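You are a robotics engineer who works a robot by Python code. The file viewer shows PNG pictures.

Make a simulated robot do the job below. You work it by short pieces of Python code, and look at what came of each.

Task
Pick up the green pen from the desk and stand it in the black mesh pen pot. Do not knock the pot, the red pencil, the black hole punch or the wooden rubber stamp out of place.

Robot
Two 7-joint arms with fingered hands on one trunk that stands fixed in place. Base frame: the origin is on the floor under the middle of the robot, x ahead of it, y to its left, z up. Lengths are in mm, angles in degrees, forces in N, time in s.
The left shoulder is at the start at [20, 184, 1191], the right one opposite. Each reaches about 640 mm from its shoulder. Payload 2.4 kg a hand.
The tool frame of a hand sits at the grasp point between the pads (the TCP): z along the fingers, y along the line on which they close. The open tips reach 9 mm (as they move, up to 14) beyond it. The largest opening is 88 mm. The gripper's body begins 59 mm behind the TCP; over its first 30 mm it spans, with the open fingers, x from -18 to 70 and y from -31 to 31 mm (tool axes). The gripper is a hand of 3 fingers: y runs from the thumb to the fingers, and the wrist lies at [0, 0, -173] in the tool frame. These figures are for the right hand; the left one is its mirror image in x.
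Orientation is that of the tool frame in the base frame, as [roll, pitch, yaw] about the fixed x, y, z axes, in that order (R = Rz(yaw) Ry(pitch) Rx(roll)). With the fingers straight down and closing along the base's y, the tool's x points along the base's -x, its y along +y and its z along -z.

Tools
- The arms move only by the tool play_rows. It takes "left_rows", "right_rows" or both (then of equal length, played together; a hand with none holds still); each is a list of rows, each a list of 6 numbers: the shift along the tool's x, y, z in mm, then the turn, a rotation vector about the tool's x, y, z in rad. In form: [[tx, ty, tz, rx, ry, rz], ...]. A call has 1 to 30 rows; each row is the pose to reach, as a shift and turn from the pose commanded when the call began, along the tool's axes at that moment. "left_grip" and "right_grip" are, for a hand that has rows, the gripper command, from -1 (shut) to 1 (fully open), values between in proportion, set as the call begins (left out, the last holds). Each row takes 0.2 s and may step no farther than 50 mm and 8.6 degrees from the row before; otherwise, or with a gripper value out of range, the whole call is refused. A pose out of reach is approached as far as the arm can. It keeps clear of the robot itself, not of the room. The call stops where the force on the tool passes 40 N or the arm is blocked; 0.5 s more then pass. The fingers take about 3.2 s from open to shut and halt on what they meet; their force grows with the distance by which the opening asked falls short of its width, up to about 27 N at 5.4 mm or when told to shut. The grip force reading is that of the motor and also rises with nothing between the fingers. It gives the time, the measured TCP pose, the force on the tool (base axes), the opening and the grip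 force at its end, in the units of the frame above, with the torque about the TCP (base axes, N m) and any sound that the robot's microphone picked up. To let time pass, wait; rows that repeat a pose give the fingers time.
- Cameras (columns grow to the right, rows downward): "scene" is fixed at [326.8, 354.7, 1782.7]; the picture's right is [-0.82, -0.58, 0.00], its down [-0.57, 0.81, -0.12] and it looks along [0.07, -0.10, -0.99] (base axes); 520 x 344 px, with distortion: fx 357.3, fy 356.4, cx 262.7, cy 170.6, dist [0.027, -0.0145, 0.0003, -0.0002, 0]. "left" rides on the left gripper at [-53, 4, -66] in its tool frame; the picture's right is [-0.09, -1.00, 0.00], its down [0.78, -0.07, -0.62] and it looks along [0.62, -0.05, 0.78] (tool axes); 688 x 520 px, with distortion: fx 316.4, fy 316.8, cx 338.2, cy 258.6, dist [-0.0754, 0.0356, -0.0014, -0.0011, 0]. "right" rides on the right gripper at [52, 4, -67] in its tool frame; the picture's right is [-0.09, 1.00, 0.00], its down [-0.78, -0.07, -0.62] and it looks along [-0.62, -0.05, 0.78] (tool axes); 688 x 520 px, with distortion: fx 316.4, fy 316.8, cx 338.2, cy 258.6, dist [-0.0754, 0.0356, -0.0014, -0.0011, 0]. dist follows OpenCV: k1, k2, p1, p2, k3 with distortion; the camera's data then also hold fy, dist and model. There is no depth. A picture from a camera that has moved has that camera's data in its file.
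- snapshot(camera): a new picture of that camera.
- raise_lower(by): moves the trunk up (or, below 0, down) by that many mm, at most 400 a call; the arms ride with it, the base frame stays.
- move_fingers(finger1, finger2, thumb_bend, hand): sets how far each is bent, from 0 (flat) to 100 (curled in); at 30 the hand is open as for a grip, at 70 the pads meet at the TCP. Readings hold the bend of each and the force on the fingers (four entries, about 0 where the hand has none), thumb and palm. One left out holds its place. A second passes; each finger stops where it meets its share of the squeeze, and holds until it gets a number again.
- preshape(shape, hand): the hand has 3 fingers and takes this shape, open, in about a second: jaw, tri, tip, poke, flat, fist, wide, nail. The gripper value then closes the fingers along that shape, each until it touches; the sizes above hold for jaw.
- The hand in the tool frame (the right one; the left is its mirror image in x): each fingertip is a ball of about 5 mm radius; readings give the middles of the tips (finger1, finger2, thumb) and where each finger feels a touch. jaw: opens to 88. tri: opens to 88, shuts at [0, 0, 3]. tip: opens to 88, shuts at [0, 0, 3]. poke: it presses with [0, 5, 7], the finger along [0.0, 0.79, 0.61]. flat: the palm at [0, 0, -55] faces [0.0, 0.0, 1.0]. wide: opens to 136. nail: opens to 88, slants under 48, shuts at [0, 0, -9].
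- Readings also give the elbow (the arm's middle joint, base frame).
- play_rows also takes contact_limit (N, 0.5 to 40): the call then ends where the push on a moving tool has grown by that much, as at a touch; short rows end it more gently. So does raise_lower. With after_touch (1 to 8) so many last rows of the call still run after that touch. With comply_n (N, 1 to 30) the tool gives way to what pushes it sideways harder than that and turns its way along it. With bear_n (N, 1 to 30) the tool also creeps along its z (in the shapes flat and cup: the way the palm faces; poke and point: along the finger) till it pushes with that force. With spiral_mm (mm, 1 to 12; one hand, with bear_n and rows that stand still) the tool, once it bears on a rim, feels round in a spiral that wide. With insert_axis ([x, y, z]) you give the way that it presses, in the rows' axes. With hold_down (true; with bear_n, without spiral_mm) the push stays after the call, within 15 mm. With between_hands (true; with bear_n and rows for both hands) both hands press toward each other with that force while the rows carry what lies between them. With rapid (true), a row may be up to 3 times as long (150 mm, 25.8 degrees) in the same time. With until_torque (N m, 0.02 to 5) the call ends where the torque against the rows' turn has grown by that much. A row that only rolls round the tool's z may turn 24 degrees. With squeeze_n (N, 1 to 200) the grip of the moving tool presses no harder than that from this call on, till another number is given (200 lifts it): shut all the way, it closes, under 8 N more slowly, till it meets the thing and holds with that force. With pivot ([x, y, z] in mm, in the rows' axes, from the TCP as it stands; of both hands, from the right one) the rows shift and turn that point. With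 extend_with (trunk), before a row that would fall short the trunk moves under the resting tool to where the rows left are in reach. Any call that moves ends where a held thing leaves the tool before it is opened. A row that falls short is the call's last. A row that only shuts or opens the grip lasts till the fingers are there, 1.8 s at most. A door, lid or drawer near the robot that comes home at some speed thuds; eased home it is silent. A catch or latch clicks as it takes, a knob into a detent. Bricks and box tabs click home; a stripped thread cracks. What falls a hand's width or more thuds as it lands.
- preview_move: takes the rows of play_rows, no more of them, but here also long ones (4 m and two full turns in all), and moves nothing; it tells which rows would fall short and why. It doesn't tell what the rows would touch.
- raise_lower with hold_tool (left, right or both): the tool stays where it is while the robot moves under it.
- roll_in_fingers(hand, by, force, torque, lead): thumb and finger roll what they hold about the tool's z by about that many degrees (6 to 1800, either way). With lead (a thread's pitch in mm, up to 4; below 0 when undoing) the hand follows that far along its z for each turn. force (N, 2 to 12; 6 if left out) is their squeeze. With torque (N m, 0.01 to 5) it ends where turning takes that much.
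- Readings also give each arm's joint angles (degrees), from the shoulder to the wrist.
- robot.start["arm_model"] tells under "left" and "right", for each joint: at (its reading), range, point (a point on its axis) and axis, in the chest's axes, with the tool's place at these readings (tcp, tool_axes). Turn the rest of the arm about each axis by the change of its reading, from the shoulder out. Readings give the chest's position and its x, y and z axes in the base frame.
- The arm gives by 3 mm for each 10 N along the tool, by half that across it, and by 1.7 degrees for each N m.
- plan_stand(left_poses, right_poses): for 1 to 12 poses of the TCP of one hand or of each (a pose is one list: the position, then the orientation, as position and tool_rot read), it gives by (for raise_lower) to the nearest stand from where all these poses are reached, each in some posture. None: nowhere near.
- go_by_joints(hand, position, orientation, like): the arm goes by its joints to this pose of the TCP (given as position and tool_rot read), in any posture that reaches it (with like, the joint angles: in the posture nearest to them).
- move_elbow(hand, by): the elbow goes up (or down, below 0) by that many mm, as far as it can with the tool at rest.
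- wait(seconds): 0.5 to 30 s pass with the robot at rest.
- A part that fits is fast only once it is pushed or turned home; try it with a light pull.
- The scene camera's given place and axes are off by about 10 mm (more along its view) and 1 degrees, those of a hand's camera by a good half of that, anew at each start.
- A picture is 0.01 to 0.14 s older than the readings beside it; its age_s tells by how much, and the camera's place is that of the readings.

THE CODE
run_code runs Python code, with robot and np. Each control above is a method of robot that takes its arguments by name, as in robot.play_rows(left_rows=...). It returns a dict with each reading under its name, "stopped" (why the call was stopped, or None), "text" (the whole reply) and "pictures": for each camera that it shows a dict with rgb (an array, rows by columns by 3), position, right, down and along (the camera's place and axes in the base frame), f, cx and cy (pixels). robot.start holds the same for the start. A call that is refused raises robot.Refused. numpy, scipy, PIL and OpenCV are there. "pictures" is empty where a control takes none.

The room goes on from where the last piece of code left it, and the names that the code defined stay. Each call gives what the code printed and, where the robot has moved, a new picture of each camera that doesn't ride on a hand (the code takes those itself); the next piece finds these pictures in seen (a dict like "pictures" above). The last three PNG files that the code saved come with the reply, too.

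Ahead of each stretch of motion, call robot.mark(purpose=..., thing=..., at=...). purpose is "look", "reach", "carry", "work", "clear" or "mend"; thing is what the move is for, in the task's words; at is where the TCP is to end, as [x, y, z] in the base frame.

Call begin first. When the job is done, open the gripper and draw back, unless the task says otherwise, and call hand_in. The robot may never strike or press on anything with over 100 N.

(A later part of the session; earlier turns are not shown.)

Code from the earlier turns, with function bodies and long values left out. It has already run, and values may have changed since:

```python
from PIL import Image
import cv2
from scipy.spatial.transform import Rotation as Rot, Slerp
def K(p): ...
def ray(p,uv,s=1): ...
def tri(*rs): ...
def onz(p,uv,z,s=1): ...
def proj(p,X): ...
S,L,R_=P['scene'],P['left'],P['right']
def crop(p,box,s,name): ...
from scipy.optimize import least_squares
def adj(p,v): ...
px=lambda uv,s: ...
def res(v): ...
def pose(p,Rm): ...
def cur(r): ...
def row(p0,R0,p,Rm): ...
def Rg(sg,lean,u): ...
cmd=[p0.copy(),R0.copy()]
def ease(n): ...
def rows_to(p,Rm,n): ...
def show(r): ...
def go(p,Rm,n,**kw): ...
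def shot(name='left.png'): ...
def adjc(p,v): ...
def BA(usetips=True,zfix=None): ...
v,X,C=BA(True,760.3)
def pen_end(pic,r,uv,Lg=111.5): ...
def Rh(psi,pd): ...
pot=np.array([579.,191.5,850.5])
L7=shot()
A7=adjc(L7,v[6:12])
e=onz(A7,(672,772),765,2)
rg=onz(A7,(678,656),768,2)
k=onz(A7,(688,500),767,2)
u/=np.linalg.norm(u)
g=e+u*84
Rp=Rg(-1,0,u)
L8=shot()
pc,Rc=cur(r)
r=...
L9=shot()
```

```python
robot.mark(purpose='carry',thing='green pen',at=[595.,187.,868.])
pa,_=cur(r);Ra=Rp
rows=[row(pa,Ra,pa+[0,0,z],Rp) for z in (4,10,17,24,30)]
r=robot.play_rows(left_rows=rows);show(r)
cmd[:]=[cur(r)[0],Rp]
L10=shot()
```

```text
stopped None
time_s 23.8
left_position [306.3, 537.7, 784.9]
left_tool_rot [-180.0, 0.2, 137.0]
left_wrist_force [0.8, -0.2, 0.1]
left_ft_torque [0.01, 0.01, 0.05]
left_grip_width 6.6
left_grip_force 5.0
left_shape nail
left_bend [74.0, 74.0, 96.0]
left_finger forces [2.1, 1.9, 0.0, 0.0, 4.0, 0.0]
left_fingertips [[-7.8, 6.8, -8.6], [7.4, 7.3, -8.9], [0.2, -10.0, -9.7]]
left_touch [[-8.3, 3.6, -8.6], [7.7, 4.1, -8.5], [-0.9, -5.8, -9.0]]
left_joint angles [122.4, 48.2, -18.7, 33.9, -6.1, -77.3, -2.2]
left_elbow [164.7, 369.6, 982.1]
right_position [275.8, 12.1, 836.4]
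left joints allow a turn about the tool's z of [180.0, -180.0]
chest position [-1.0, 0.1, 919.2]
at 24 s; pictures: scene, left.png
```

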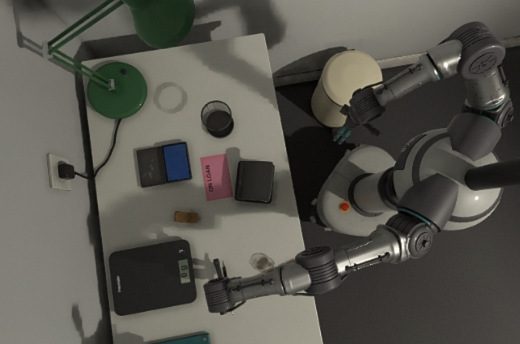

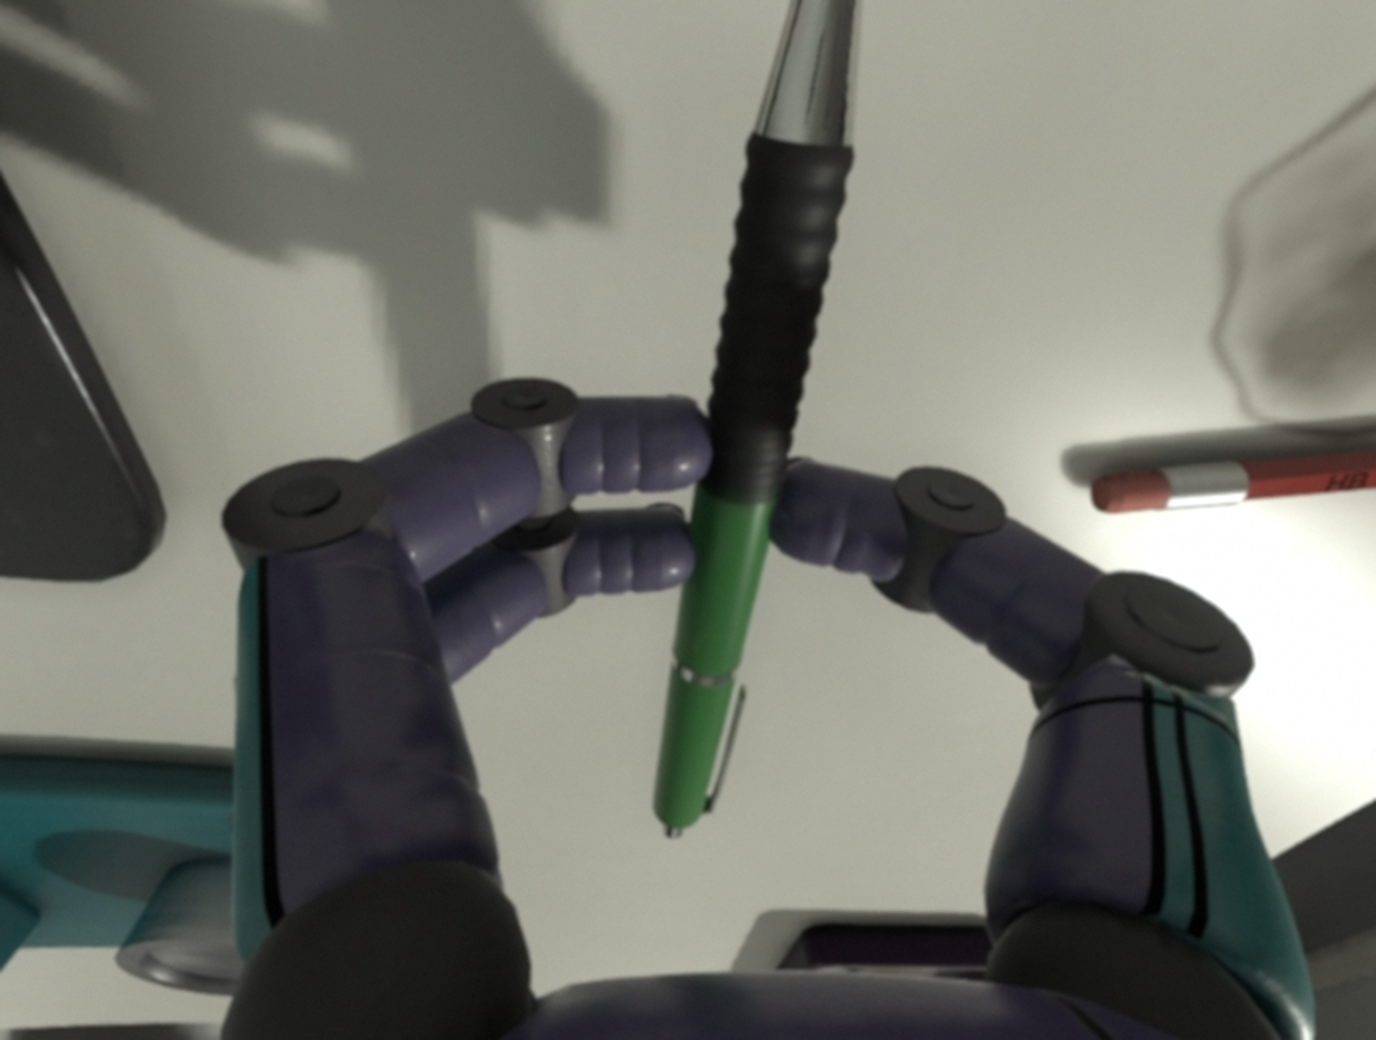

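```python
E=pen_end(L10,r,(673,835),84.);print(E)
psi=-16;Rf=Rh(psi,20);hd=np.array([np.cos(np.radians(psi)),np.sin(np.radians(psi)),0])
pf=pot+[0,0,28]-hd*5-Rf@E
pa,Ra=cmd
sl=Slerp([0,1],Rot.from_matrix([Ra,Rf]))
c1=pa+[35,-60,135];c2=pf+[-70,125,20]
rows=[]
for t in ease(26):
    p=(1-t)**3*pa+3*t*(1-t)**2*c1+3*t*t*(1-t)*c2+t**3*pf;Rm=sl(1-(1-t)**1.4).as_matrix()
    w=p-173*Rm[:,2];print(p.round(),(p+Rm@E).round(),np.linalg.norm(w-[19,184,919]).round())
    rows.append(row(pa,Ra,p,Rm))
pv=robot.preview_move(left_rows=rows)['text'];print(pv,pf)
rr=robot.snapshot(camera='left');L11=rr['pictures']['left'];print(rr['text'][:700])
a=np.hstack([q['rgb'][320:430,305:395] for q in(L9,L10,L11)])
Image.fromarray(a).resize((270*5,550),Image.BICUBIC).save('a.png')
for q in(L9,L11):
    f=lambda z:cv2.cvtColor(z['rgb'][385:430,318:368],cv2.COLOR_RGB2GRAY).astype(np.float32)
    print(cv2.findTransformECC(f(L10),f(q),np.eye(2,3,dtype=np.float32),cv2.MOTION_TRANSLATION)[1][:,2])
```

```text
[83.98 -1.85 -6.37]
[307. 537. 787.] [244. 593. 792.] 457.0
[308. 535. 792.] [245. 590. 796.] 456.0
[311. 531. 800.] [247. 585. 801.] 454.0
[315. 525. 810.] [250. 579. 807.] 452.0
[321. 517. 822.] [255. 570. 815.] 450.0
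[329. 508. 835.] [262. 558. 823.] 447.0
[339. 496. 850.] [272. 545. 831.] 444.0
[351. 482. 864.] [285. 528. 840.] 440.0
[366. 466. 879.] [301. 510. 848.] 436.0
[383. 449. 893.] [319. 489. 856.] 432.0
[402. 429. 906.] [340. 466. 863.] 428.0
[423. 408. 918.] [362. 442. 870.] 424.0
[444. 386. 928.] [386. 416. 875.] 421.0
[466. 363. 937.] [411. 390. 879.] 419.0
[487. 340. 945.] [435. 364. 883.] 418.0
[508. 317. 950.] [459. 338. 885.] 418.0
[527. 295. 954.] [481. 313. 886.] 420.0
[545. 275. 957.] [501. 290. 887.] 423.0
[560. 255. 959.] [519. 268. 886.] 426.0
[573. 238. 959.] [535. 249. 885.] 430.0
[584. 222. 959.] [548. 233. 884.] 434.0
[593. 209. 958.] [558. 219. 882.] 438.0
[600. 199. 957.] [565. 207. 881.] 441.0
[604. 191. 956.] [570. 199. 880.] 443.0
[607. 187. 955.] [573. 195. 879.] 445.0
[608. 185. 955.] [574. 193. 879.] 446.0
every row is in reach
left fingertips at the last pose, as now bent (base frame): [[604.0, 194.0, 966.0], [599.0, 196.0, 951.0], [595.0, 178.0, 959.0]] [608.07 185.08 955.24]
taken
[1.24 5.48]
[0.   0.01]
at 24 s; pictures: scene, a.png
```

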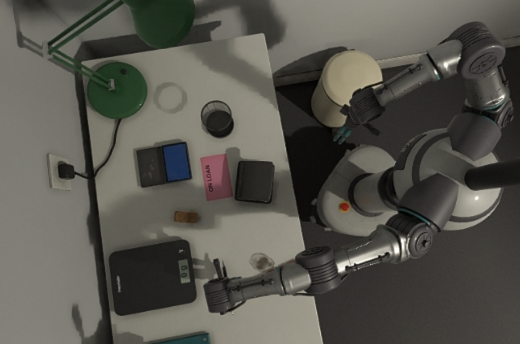

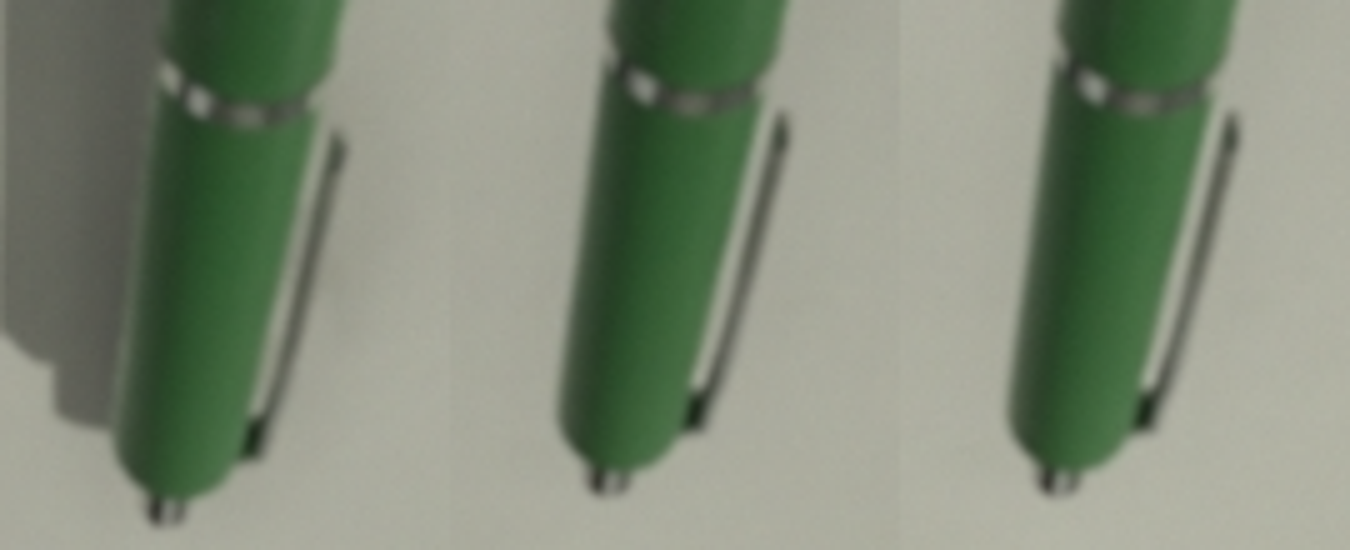

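```python
r=robot.play_rows(left_rows=rows);show(r)
cmd[:]=[pf,Rf] if not r['stopped'] else cur(r)
L12=shot()
```

```text
stopped None
time_s 29.4
left_position [608.6, 185.1, 956.1]
left_tool_rot [179.5, 69.8, 163.4]
left_wrist_force [-0.9, 0.3, -0.7]
left_ft_torque [-0.03, 0.03, 0.02]
left_grip_width 6.1
left_grip_force 5.0
left_shape nail
left_bend [73.0, 74.0, 97.0]
left_finger forces [1.6, 1.9, 0.0, 0.1, 3.6, 0.0]
left_fingertips [[-7.8, 7.6, -8.3], [8.8, 7.3, -8.9], [0.2, -10.0, -9.7]]
left_touch [[-7.3, 4.3, -8.3], [8.3, 4.2, -8.3], [-0.6, -6.2, -8.6]]
left_joint angles [124.0, 12.7, 15.5, 46.2, 31.5, -16.7, 34.4]
left_elbow [230.6, 229.5, 1030.9]
right_position [275.9, 12.0, 836.4]
left joints allow a turn about the tool's z of [260.0, -150.0]
chest position [-0.9, 0.1, 919.2]
at 29 s; pictures: scene, left.png
```

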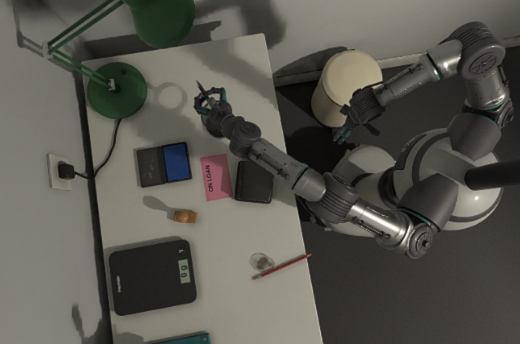

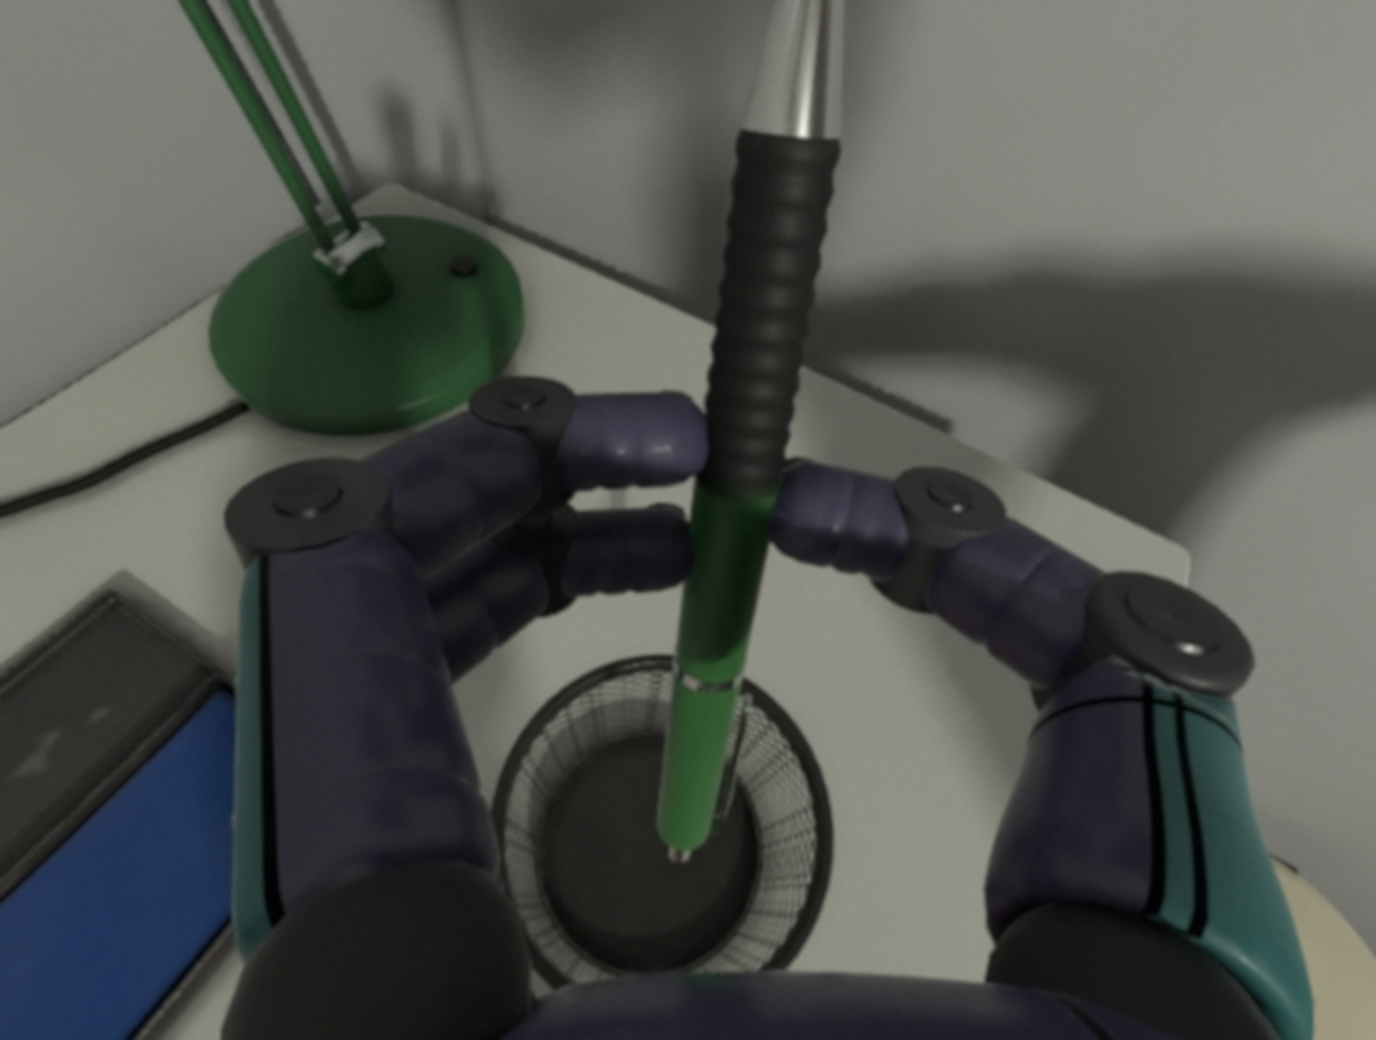

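```python
A=adjc(L12,v[6:12])
rimpx=[(650,661),(600,670),(560,698),(525,745),(503,800),(500,860),(755,693),(790,735),(817,790),(824,850),(812,905),(785,952),(545,985)]
def circ(pts):
    pts=np.array(pts)[:,:2];s=least_squares(lambda c:np.linalg.norm(pts-c[:2],axis=1)-c[2],np.r_[pts.mean(0),40]);return s.x,s.fun.std()
srim=[(185+a/12-.5,85+b/12-.5) for a,b in[(375,195),(270,228),(205,330),(205,420),(240,490),(480,230),(545,330),(520,480),(420,545),(320,545)]]
for z in(840,845,850,855,860):print(z,circ([onz(A,q,z,2) for q in rimpx]),circ([onz(C['S'],q,z) for q in srim]))
print('base',circ([onz(A,q,768,2) for q in[(650,732),(590,752),(548,805),(540,860),(560,930),(762,850),(750,905),(715,953)]]))
E=pen_end(L12,r,(679,859),84.);print(E,cur(r)[0]+cur(r)[1]@E)
```

```text
840 (array([578.17, 193.73,  43.74]), np.float64(0.8878792583584713)) (array([581.35, 191.32,  40.44]), np.float64(0.7891474581543257))
845 (array([577.79, 194.12,  42.54]), np.float64(0.8636405906228488)) (array([580.  , 192.15,  40.22]), np.float64(0.7849298944763967))
850 (array([577.41, 194.51,  41.35]), np.float64(0.8394019228872142)) (array([578.66, 192.98,  40.01]), np.float64(0.7807123307984712))
855 (array([577.03, 194.91,  40.15]), np.float64(0.8151632551515726)) (array([577.31, 193.81,  39.79]), np.float64(0.7764947671205428))
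860 (array([576.65, 195.3 ,  38.96]), np.float64(0.7909245874159401)) (array([575.97, 194.64,  39.58]), np.float64(0.7722772034426186))
base (array([576.52, 194.02,  40.63]), np.float64(0.25334545541224934))
[ 83.73  -1.63 -14.76] [567.13 195.62 882.61]
at 29 s; pictures: none, as the robot has not moved
```

```python
pt=np.array([577,194.7,869.])+hd*17+Rf[:,1]*1.0
robot.mark(purpose='carry',thing='green pen into the black mesh pen pot',at=[float(a) for a in pt])
pv=robot.preview_move(left_rows=rows_to(pt,Rf,10))['text'];print(pv);assert pv.startswith('every')
r=go(pt,Rf,10)
L13=shot()
```

```text
every row is in reach
left fingertips at the last pose, as now bent (base frame): [[590.0, 200.0, 880.0], [584.0, 201.0, 865.0], [581.0, 184.0, 873.0]]
stopped None
time_s 31.9
left_position [593.2, 190.6, 870.6]
left_tool_rot [179.4, 69.8, 163.3]
left_wrist_force [0.1, 0.3, -0.1]
left_ft_torque [0.02, 0.0, -0.01]
left_grip_width 6.4
left_grip_force 5.3
left_shape nail
left_bend [74.0, 74.0, 97.0]
left_finger forces [2.0, 2.0, 0.0, 0.1, 3.8, 0.0]
left_fingertips [[-8.5, 7.5, -9.2], [8.8, 7.3, -8.9], [0.2, -10.0, -9.7]]
left_touch [[-8.4, 3.6, -9.4], [7.9, 3.9, -9.0], [0.3, -6.3, -8.3]]
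left_joint angles [114.4, 28.0, 39.5, 63.1, 23.9, 1.9, 15.3]
left_elbow [229.1, 282.6, 991.9]
right_position [275.9, 12.0, 836.4]
left joints allow a turn about the tool's z of [360.0, -240.0]
chest position [-0.9, 0.1, 919.2]
at 32 s; pictures: scene, left.png
```

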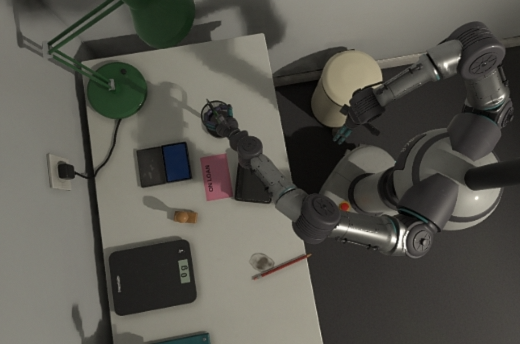

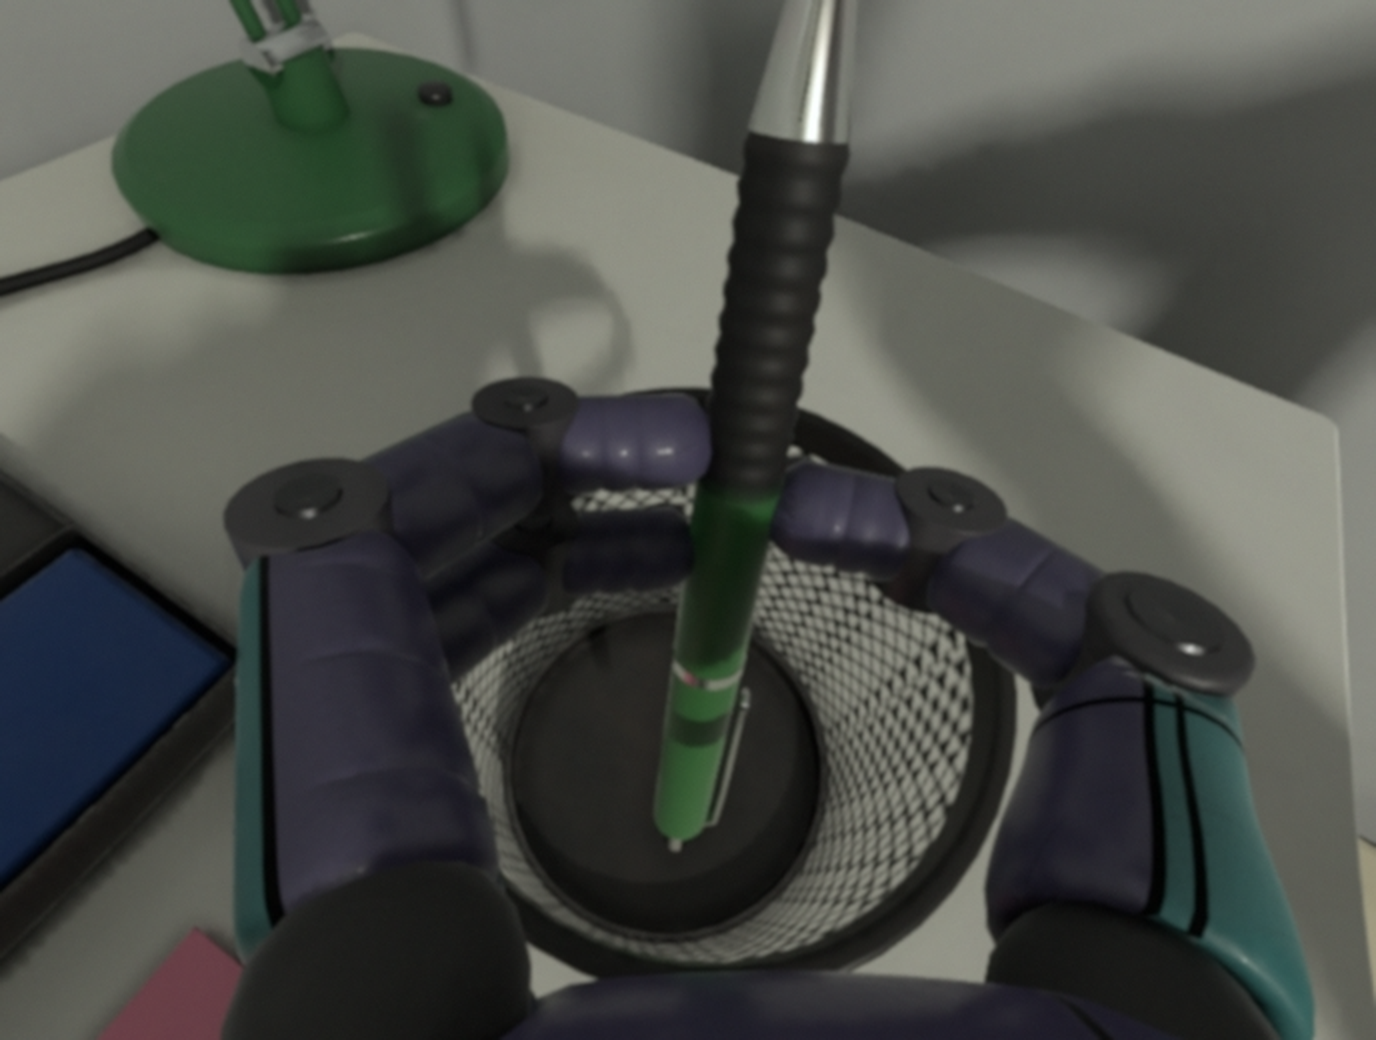

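```python
back=pt-hd*125+[0,20,110]
robot.mark(purpose='clear',thing='green pen',at=[float(a) for a in back])
r=robot.play_rows(left_rows=[[0]*6]*3,left_grip=-0.5);show(r)
L14=shot()
```

```text
stopped None
time_s 33.6
left_position [593.3, 190.6, 870.3]
left_tool_rot [179.5, 69.8, 163.3]
left_wrist_force [0.0, -1.0, 0.0]
left_mean force [-0.06, -0.08, -0.13]
left_ft_torque [0.0, 0.02, 0.0]
left_grip_width 20.8
left_grip_force 0.0
left_shape nail
left_bend [65.0, 66.0, 42.0]
left_finger forces [0.0, 0.1, 0.1, 0.0, 0.1, 0.1]
left_fingertips [[-7.9, 15.9, -7.9], [7.9, 16.6, -8.3], [-0.6, -18.0, -9.0]]
left_joint angles [114.3, 28.0, 39.6, 63.0, 23.9, 1.9, 15.3]
left_elbow [229.1, 282.6, 991.9]
right_position [275.8, 12.0, 836.4]
left joints allow a turn about the tool's z of [360.0, -240.0]
chest position [-0.9, 0.1, 919.2]
at 34 s; pictures: scene, left.png
```

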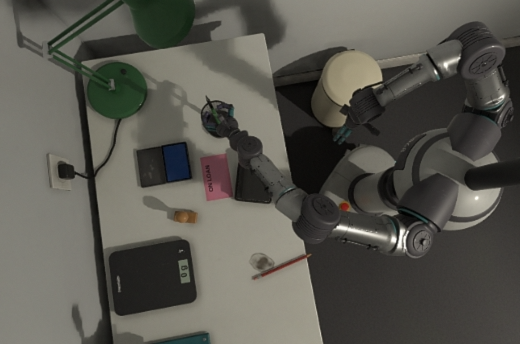

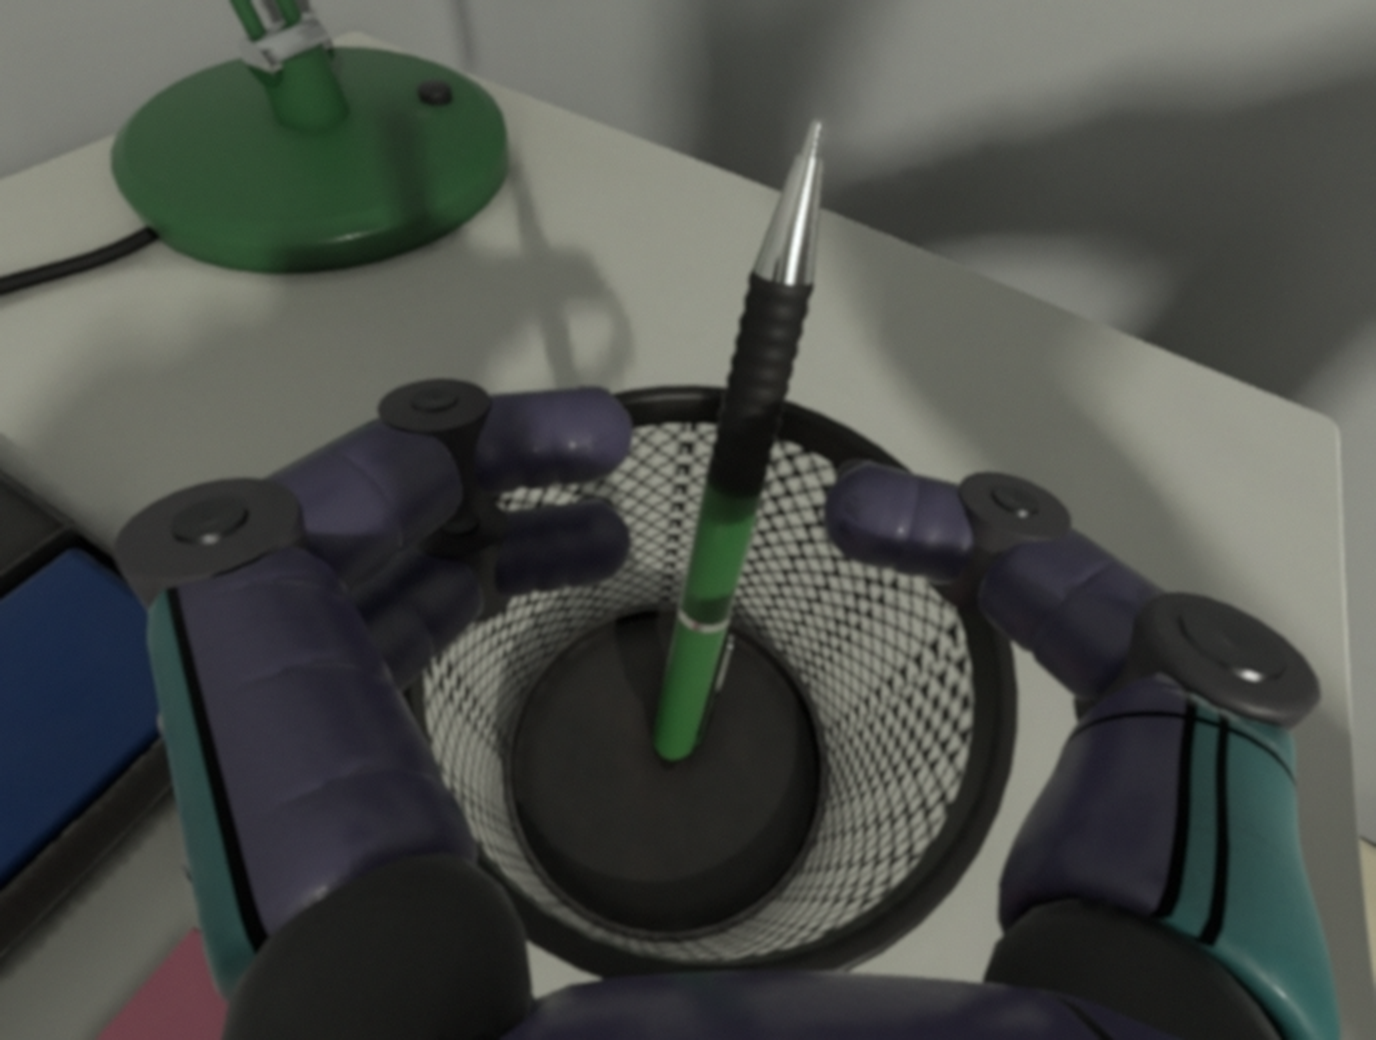

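```python
d=np.array(row(pt,Rf,back,Rf))
rows=[[float(a) for a in d*t] for t in(.08,.19,.33,.49,.65,.79,.9,.97,1)]
pv=robot.preview_move(left_rows=rows)['text'];print(pv);assert pv.startswith('every')
r=robot.play_rows(left_rows=rows,left_grip=1);show(r)
L15=shot()
Sn=robot.snapshot(camera='scene')['pictures']['scene']
a=np.hstack([q['rgb'][80:320,120:330] for q in(S,Sn)]);Image.fromarray(a).resize((420*4,960),Image.LANCZOS).save('a.png')
```

```text
every row is in reach
left fingertips at the last pose, as now bent (base frame): [[472.0, 262.0, 990.0], [467.0, 264.0, 975.0], [459.0, 231.0, 983.0]]
stopped None
time_s 35.8
left_position [473.1, 244.1, 978.5]
left_tool_rot [179.5, 69.8, 163.4]
left_wrist_force [0.0, 0.7, 0.5]
left_ft_torque [-0.01, 0.02, 0.01]
left_grip_width 88.1
left_grip_force 0.1
left_shape nail
left_bend [30.0, 30.0, 30.0]
left_finger forces [0.1, 0.0, 0.0, 0.0, 0.1, 0.0]
left_fingertips [[-8.0, 48.0, 4.4], [8.5, 48.4, 3.6], [0.0, -50.4, 3.2]]
left_joint angles [161.9, 37.7, 9.8, 100.2, 30.1, -1.1, 17.6]
left_elbow [105.0, 328.0, 1095.2]
right_position [275.8, 12.0, 836.4]
left joints allow a turn about the tool's z of [360.0, -200.0]
chest position [-1.0, 0.1, 919.2]
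at 36 s; pictures: scene, left.png, a.png
```

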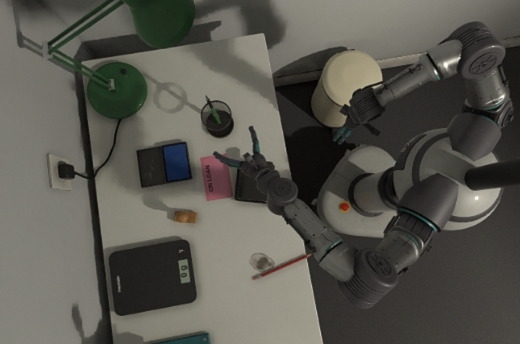

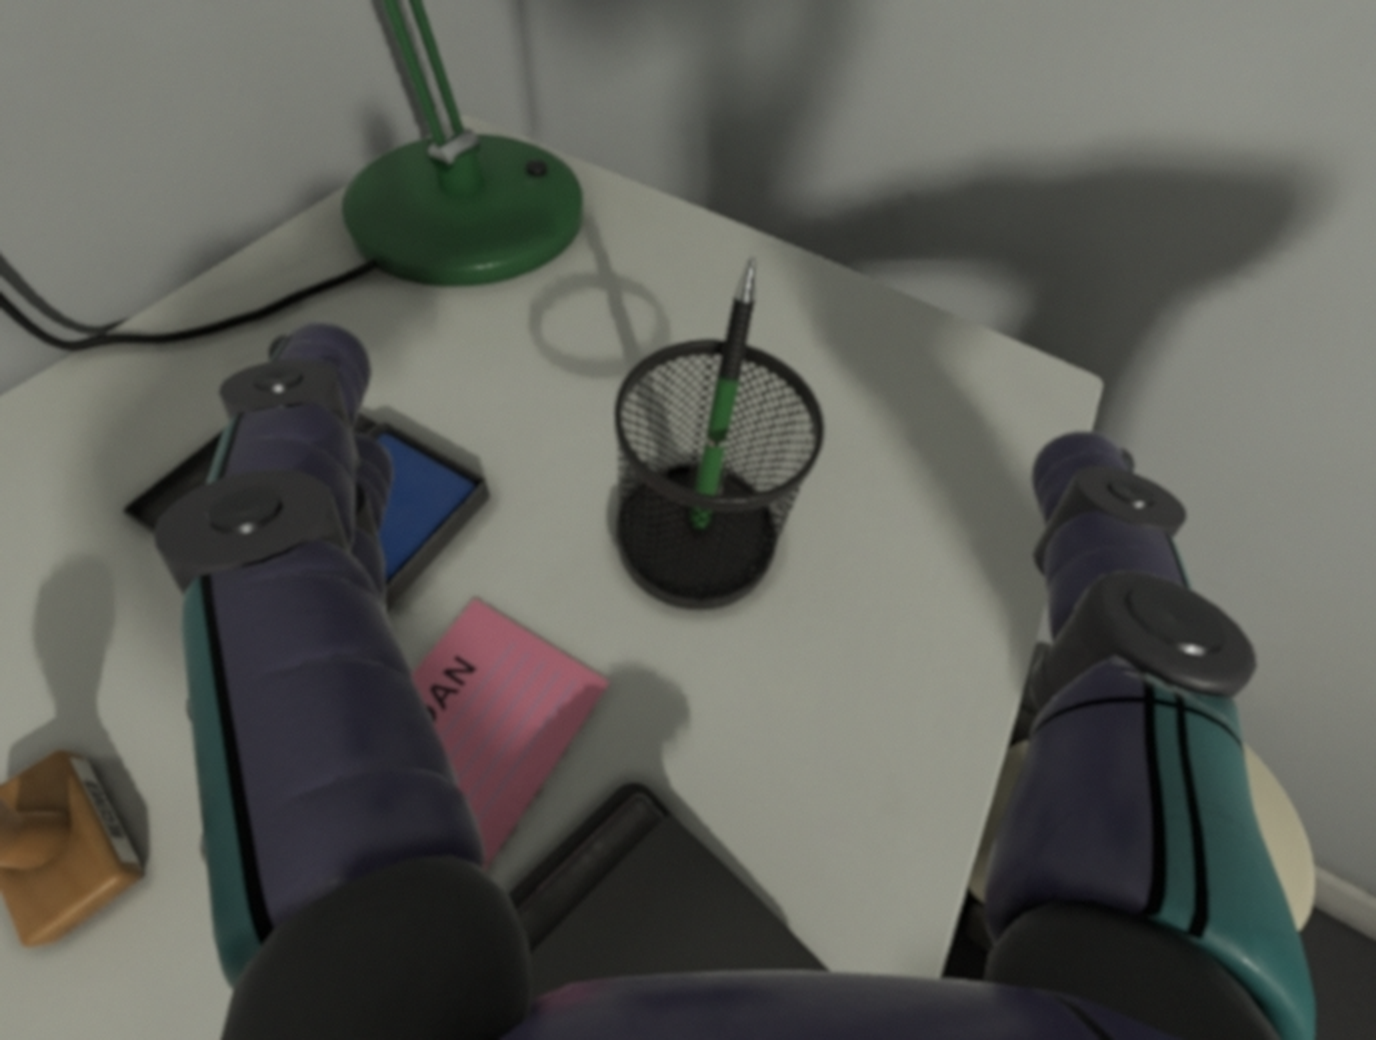

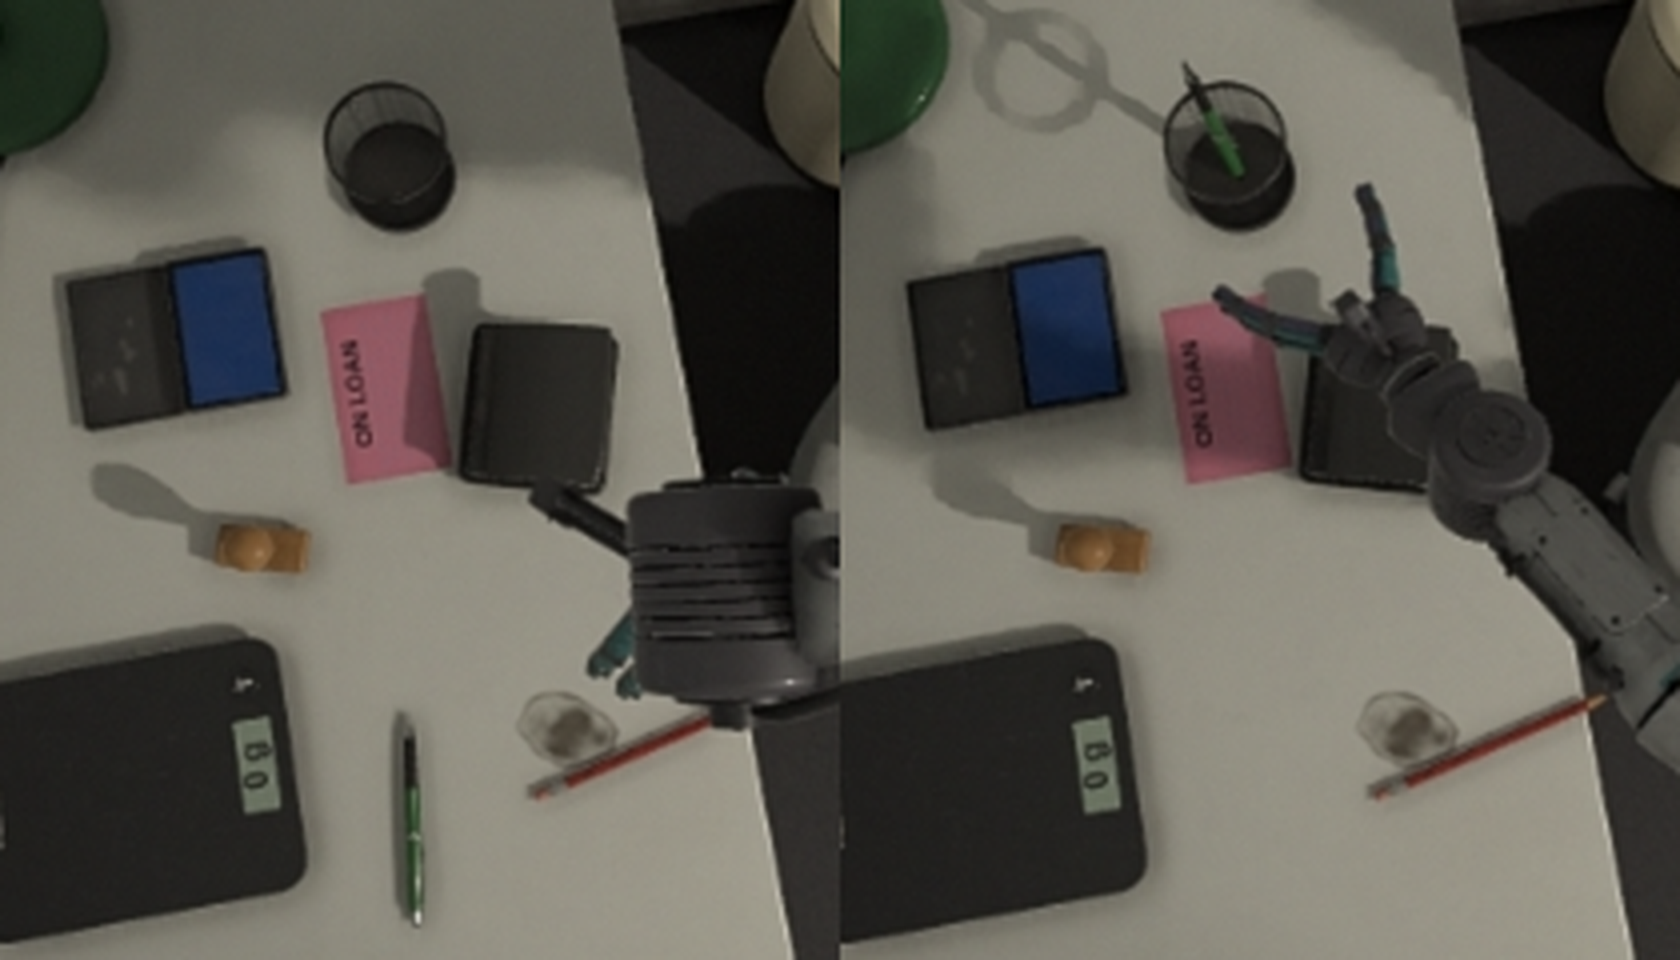

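Request:
hand_in()

```text
Handed in.
```

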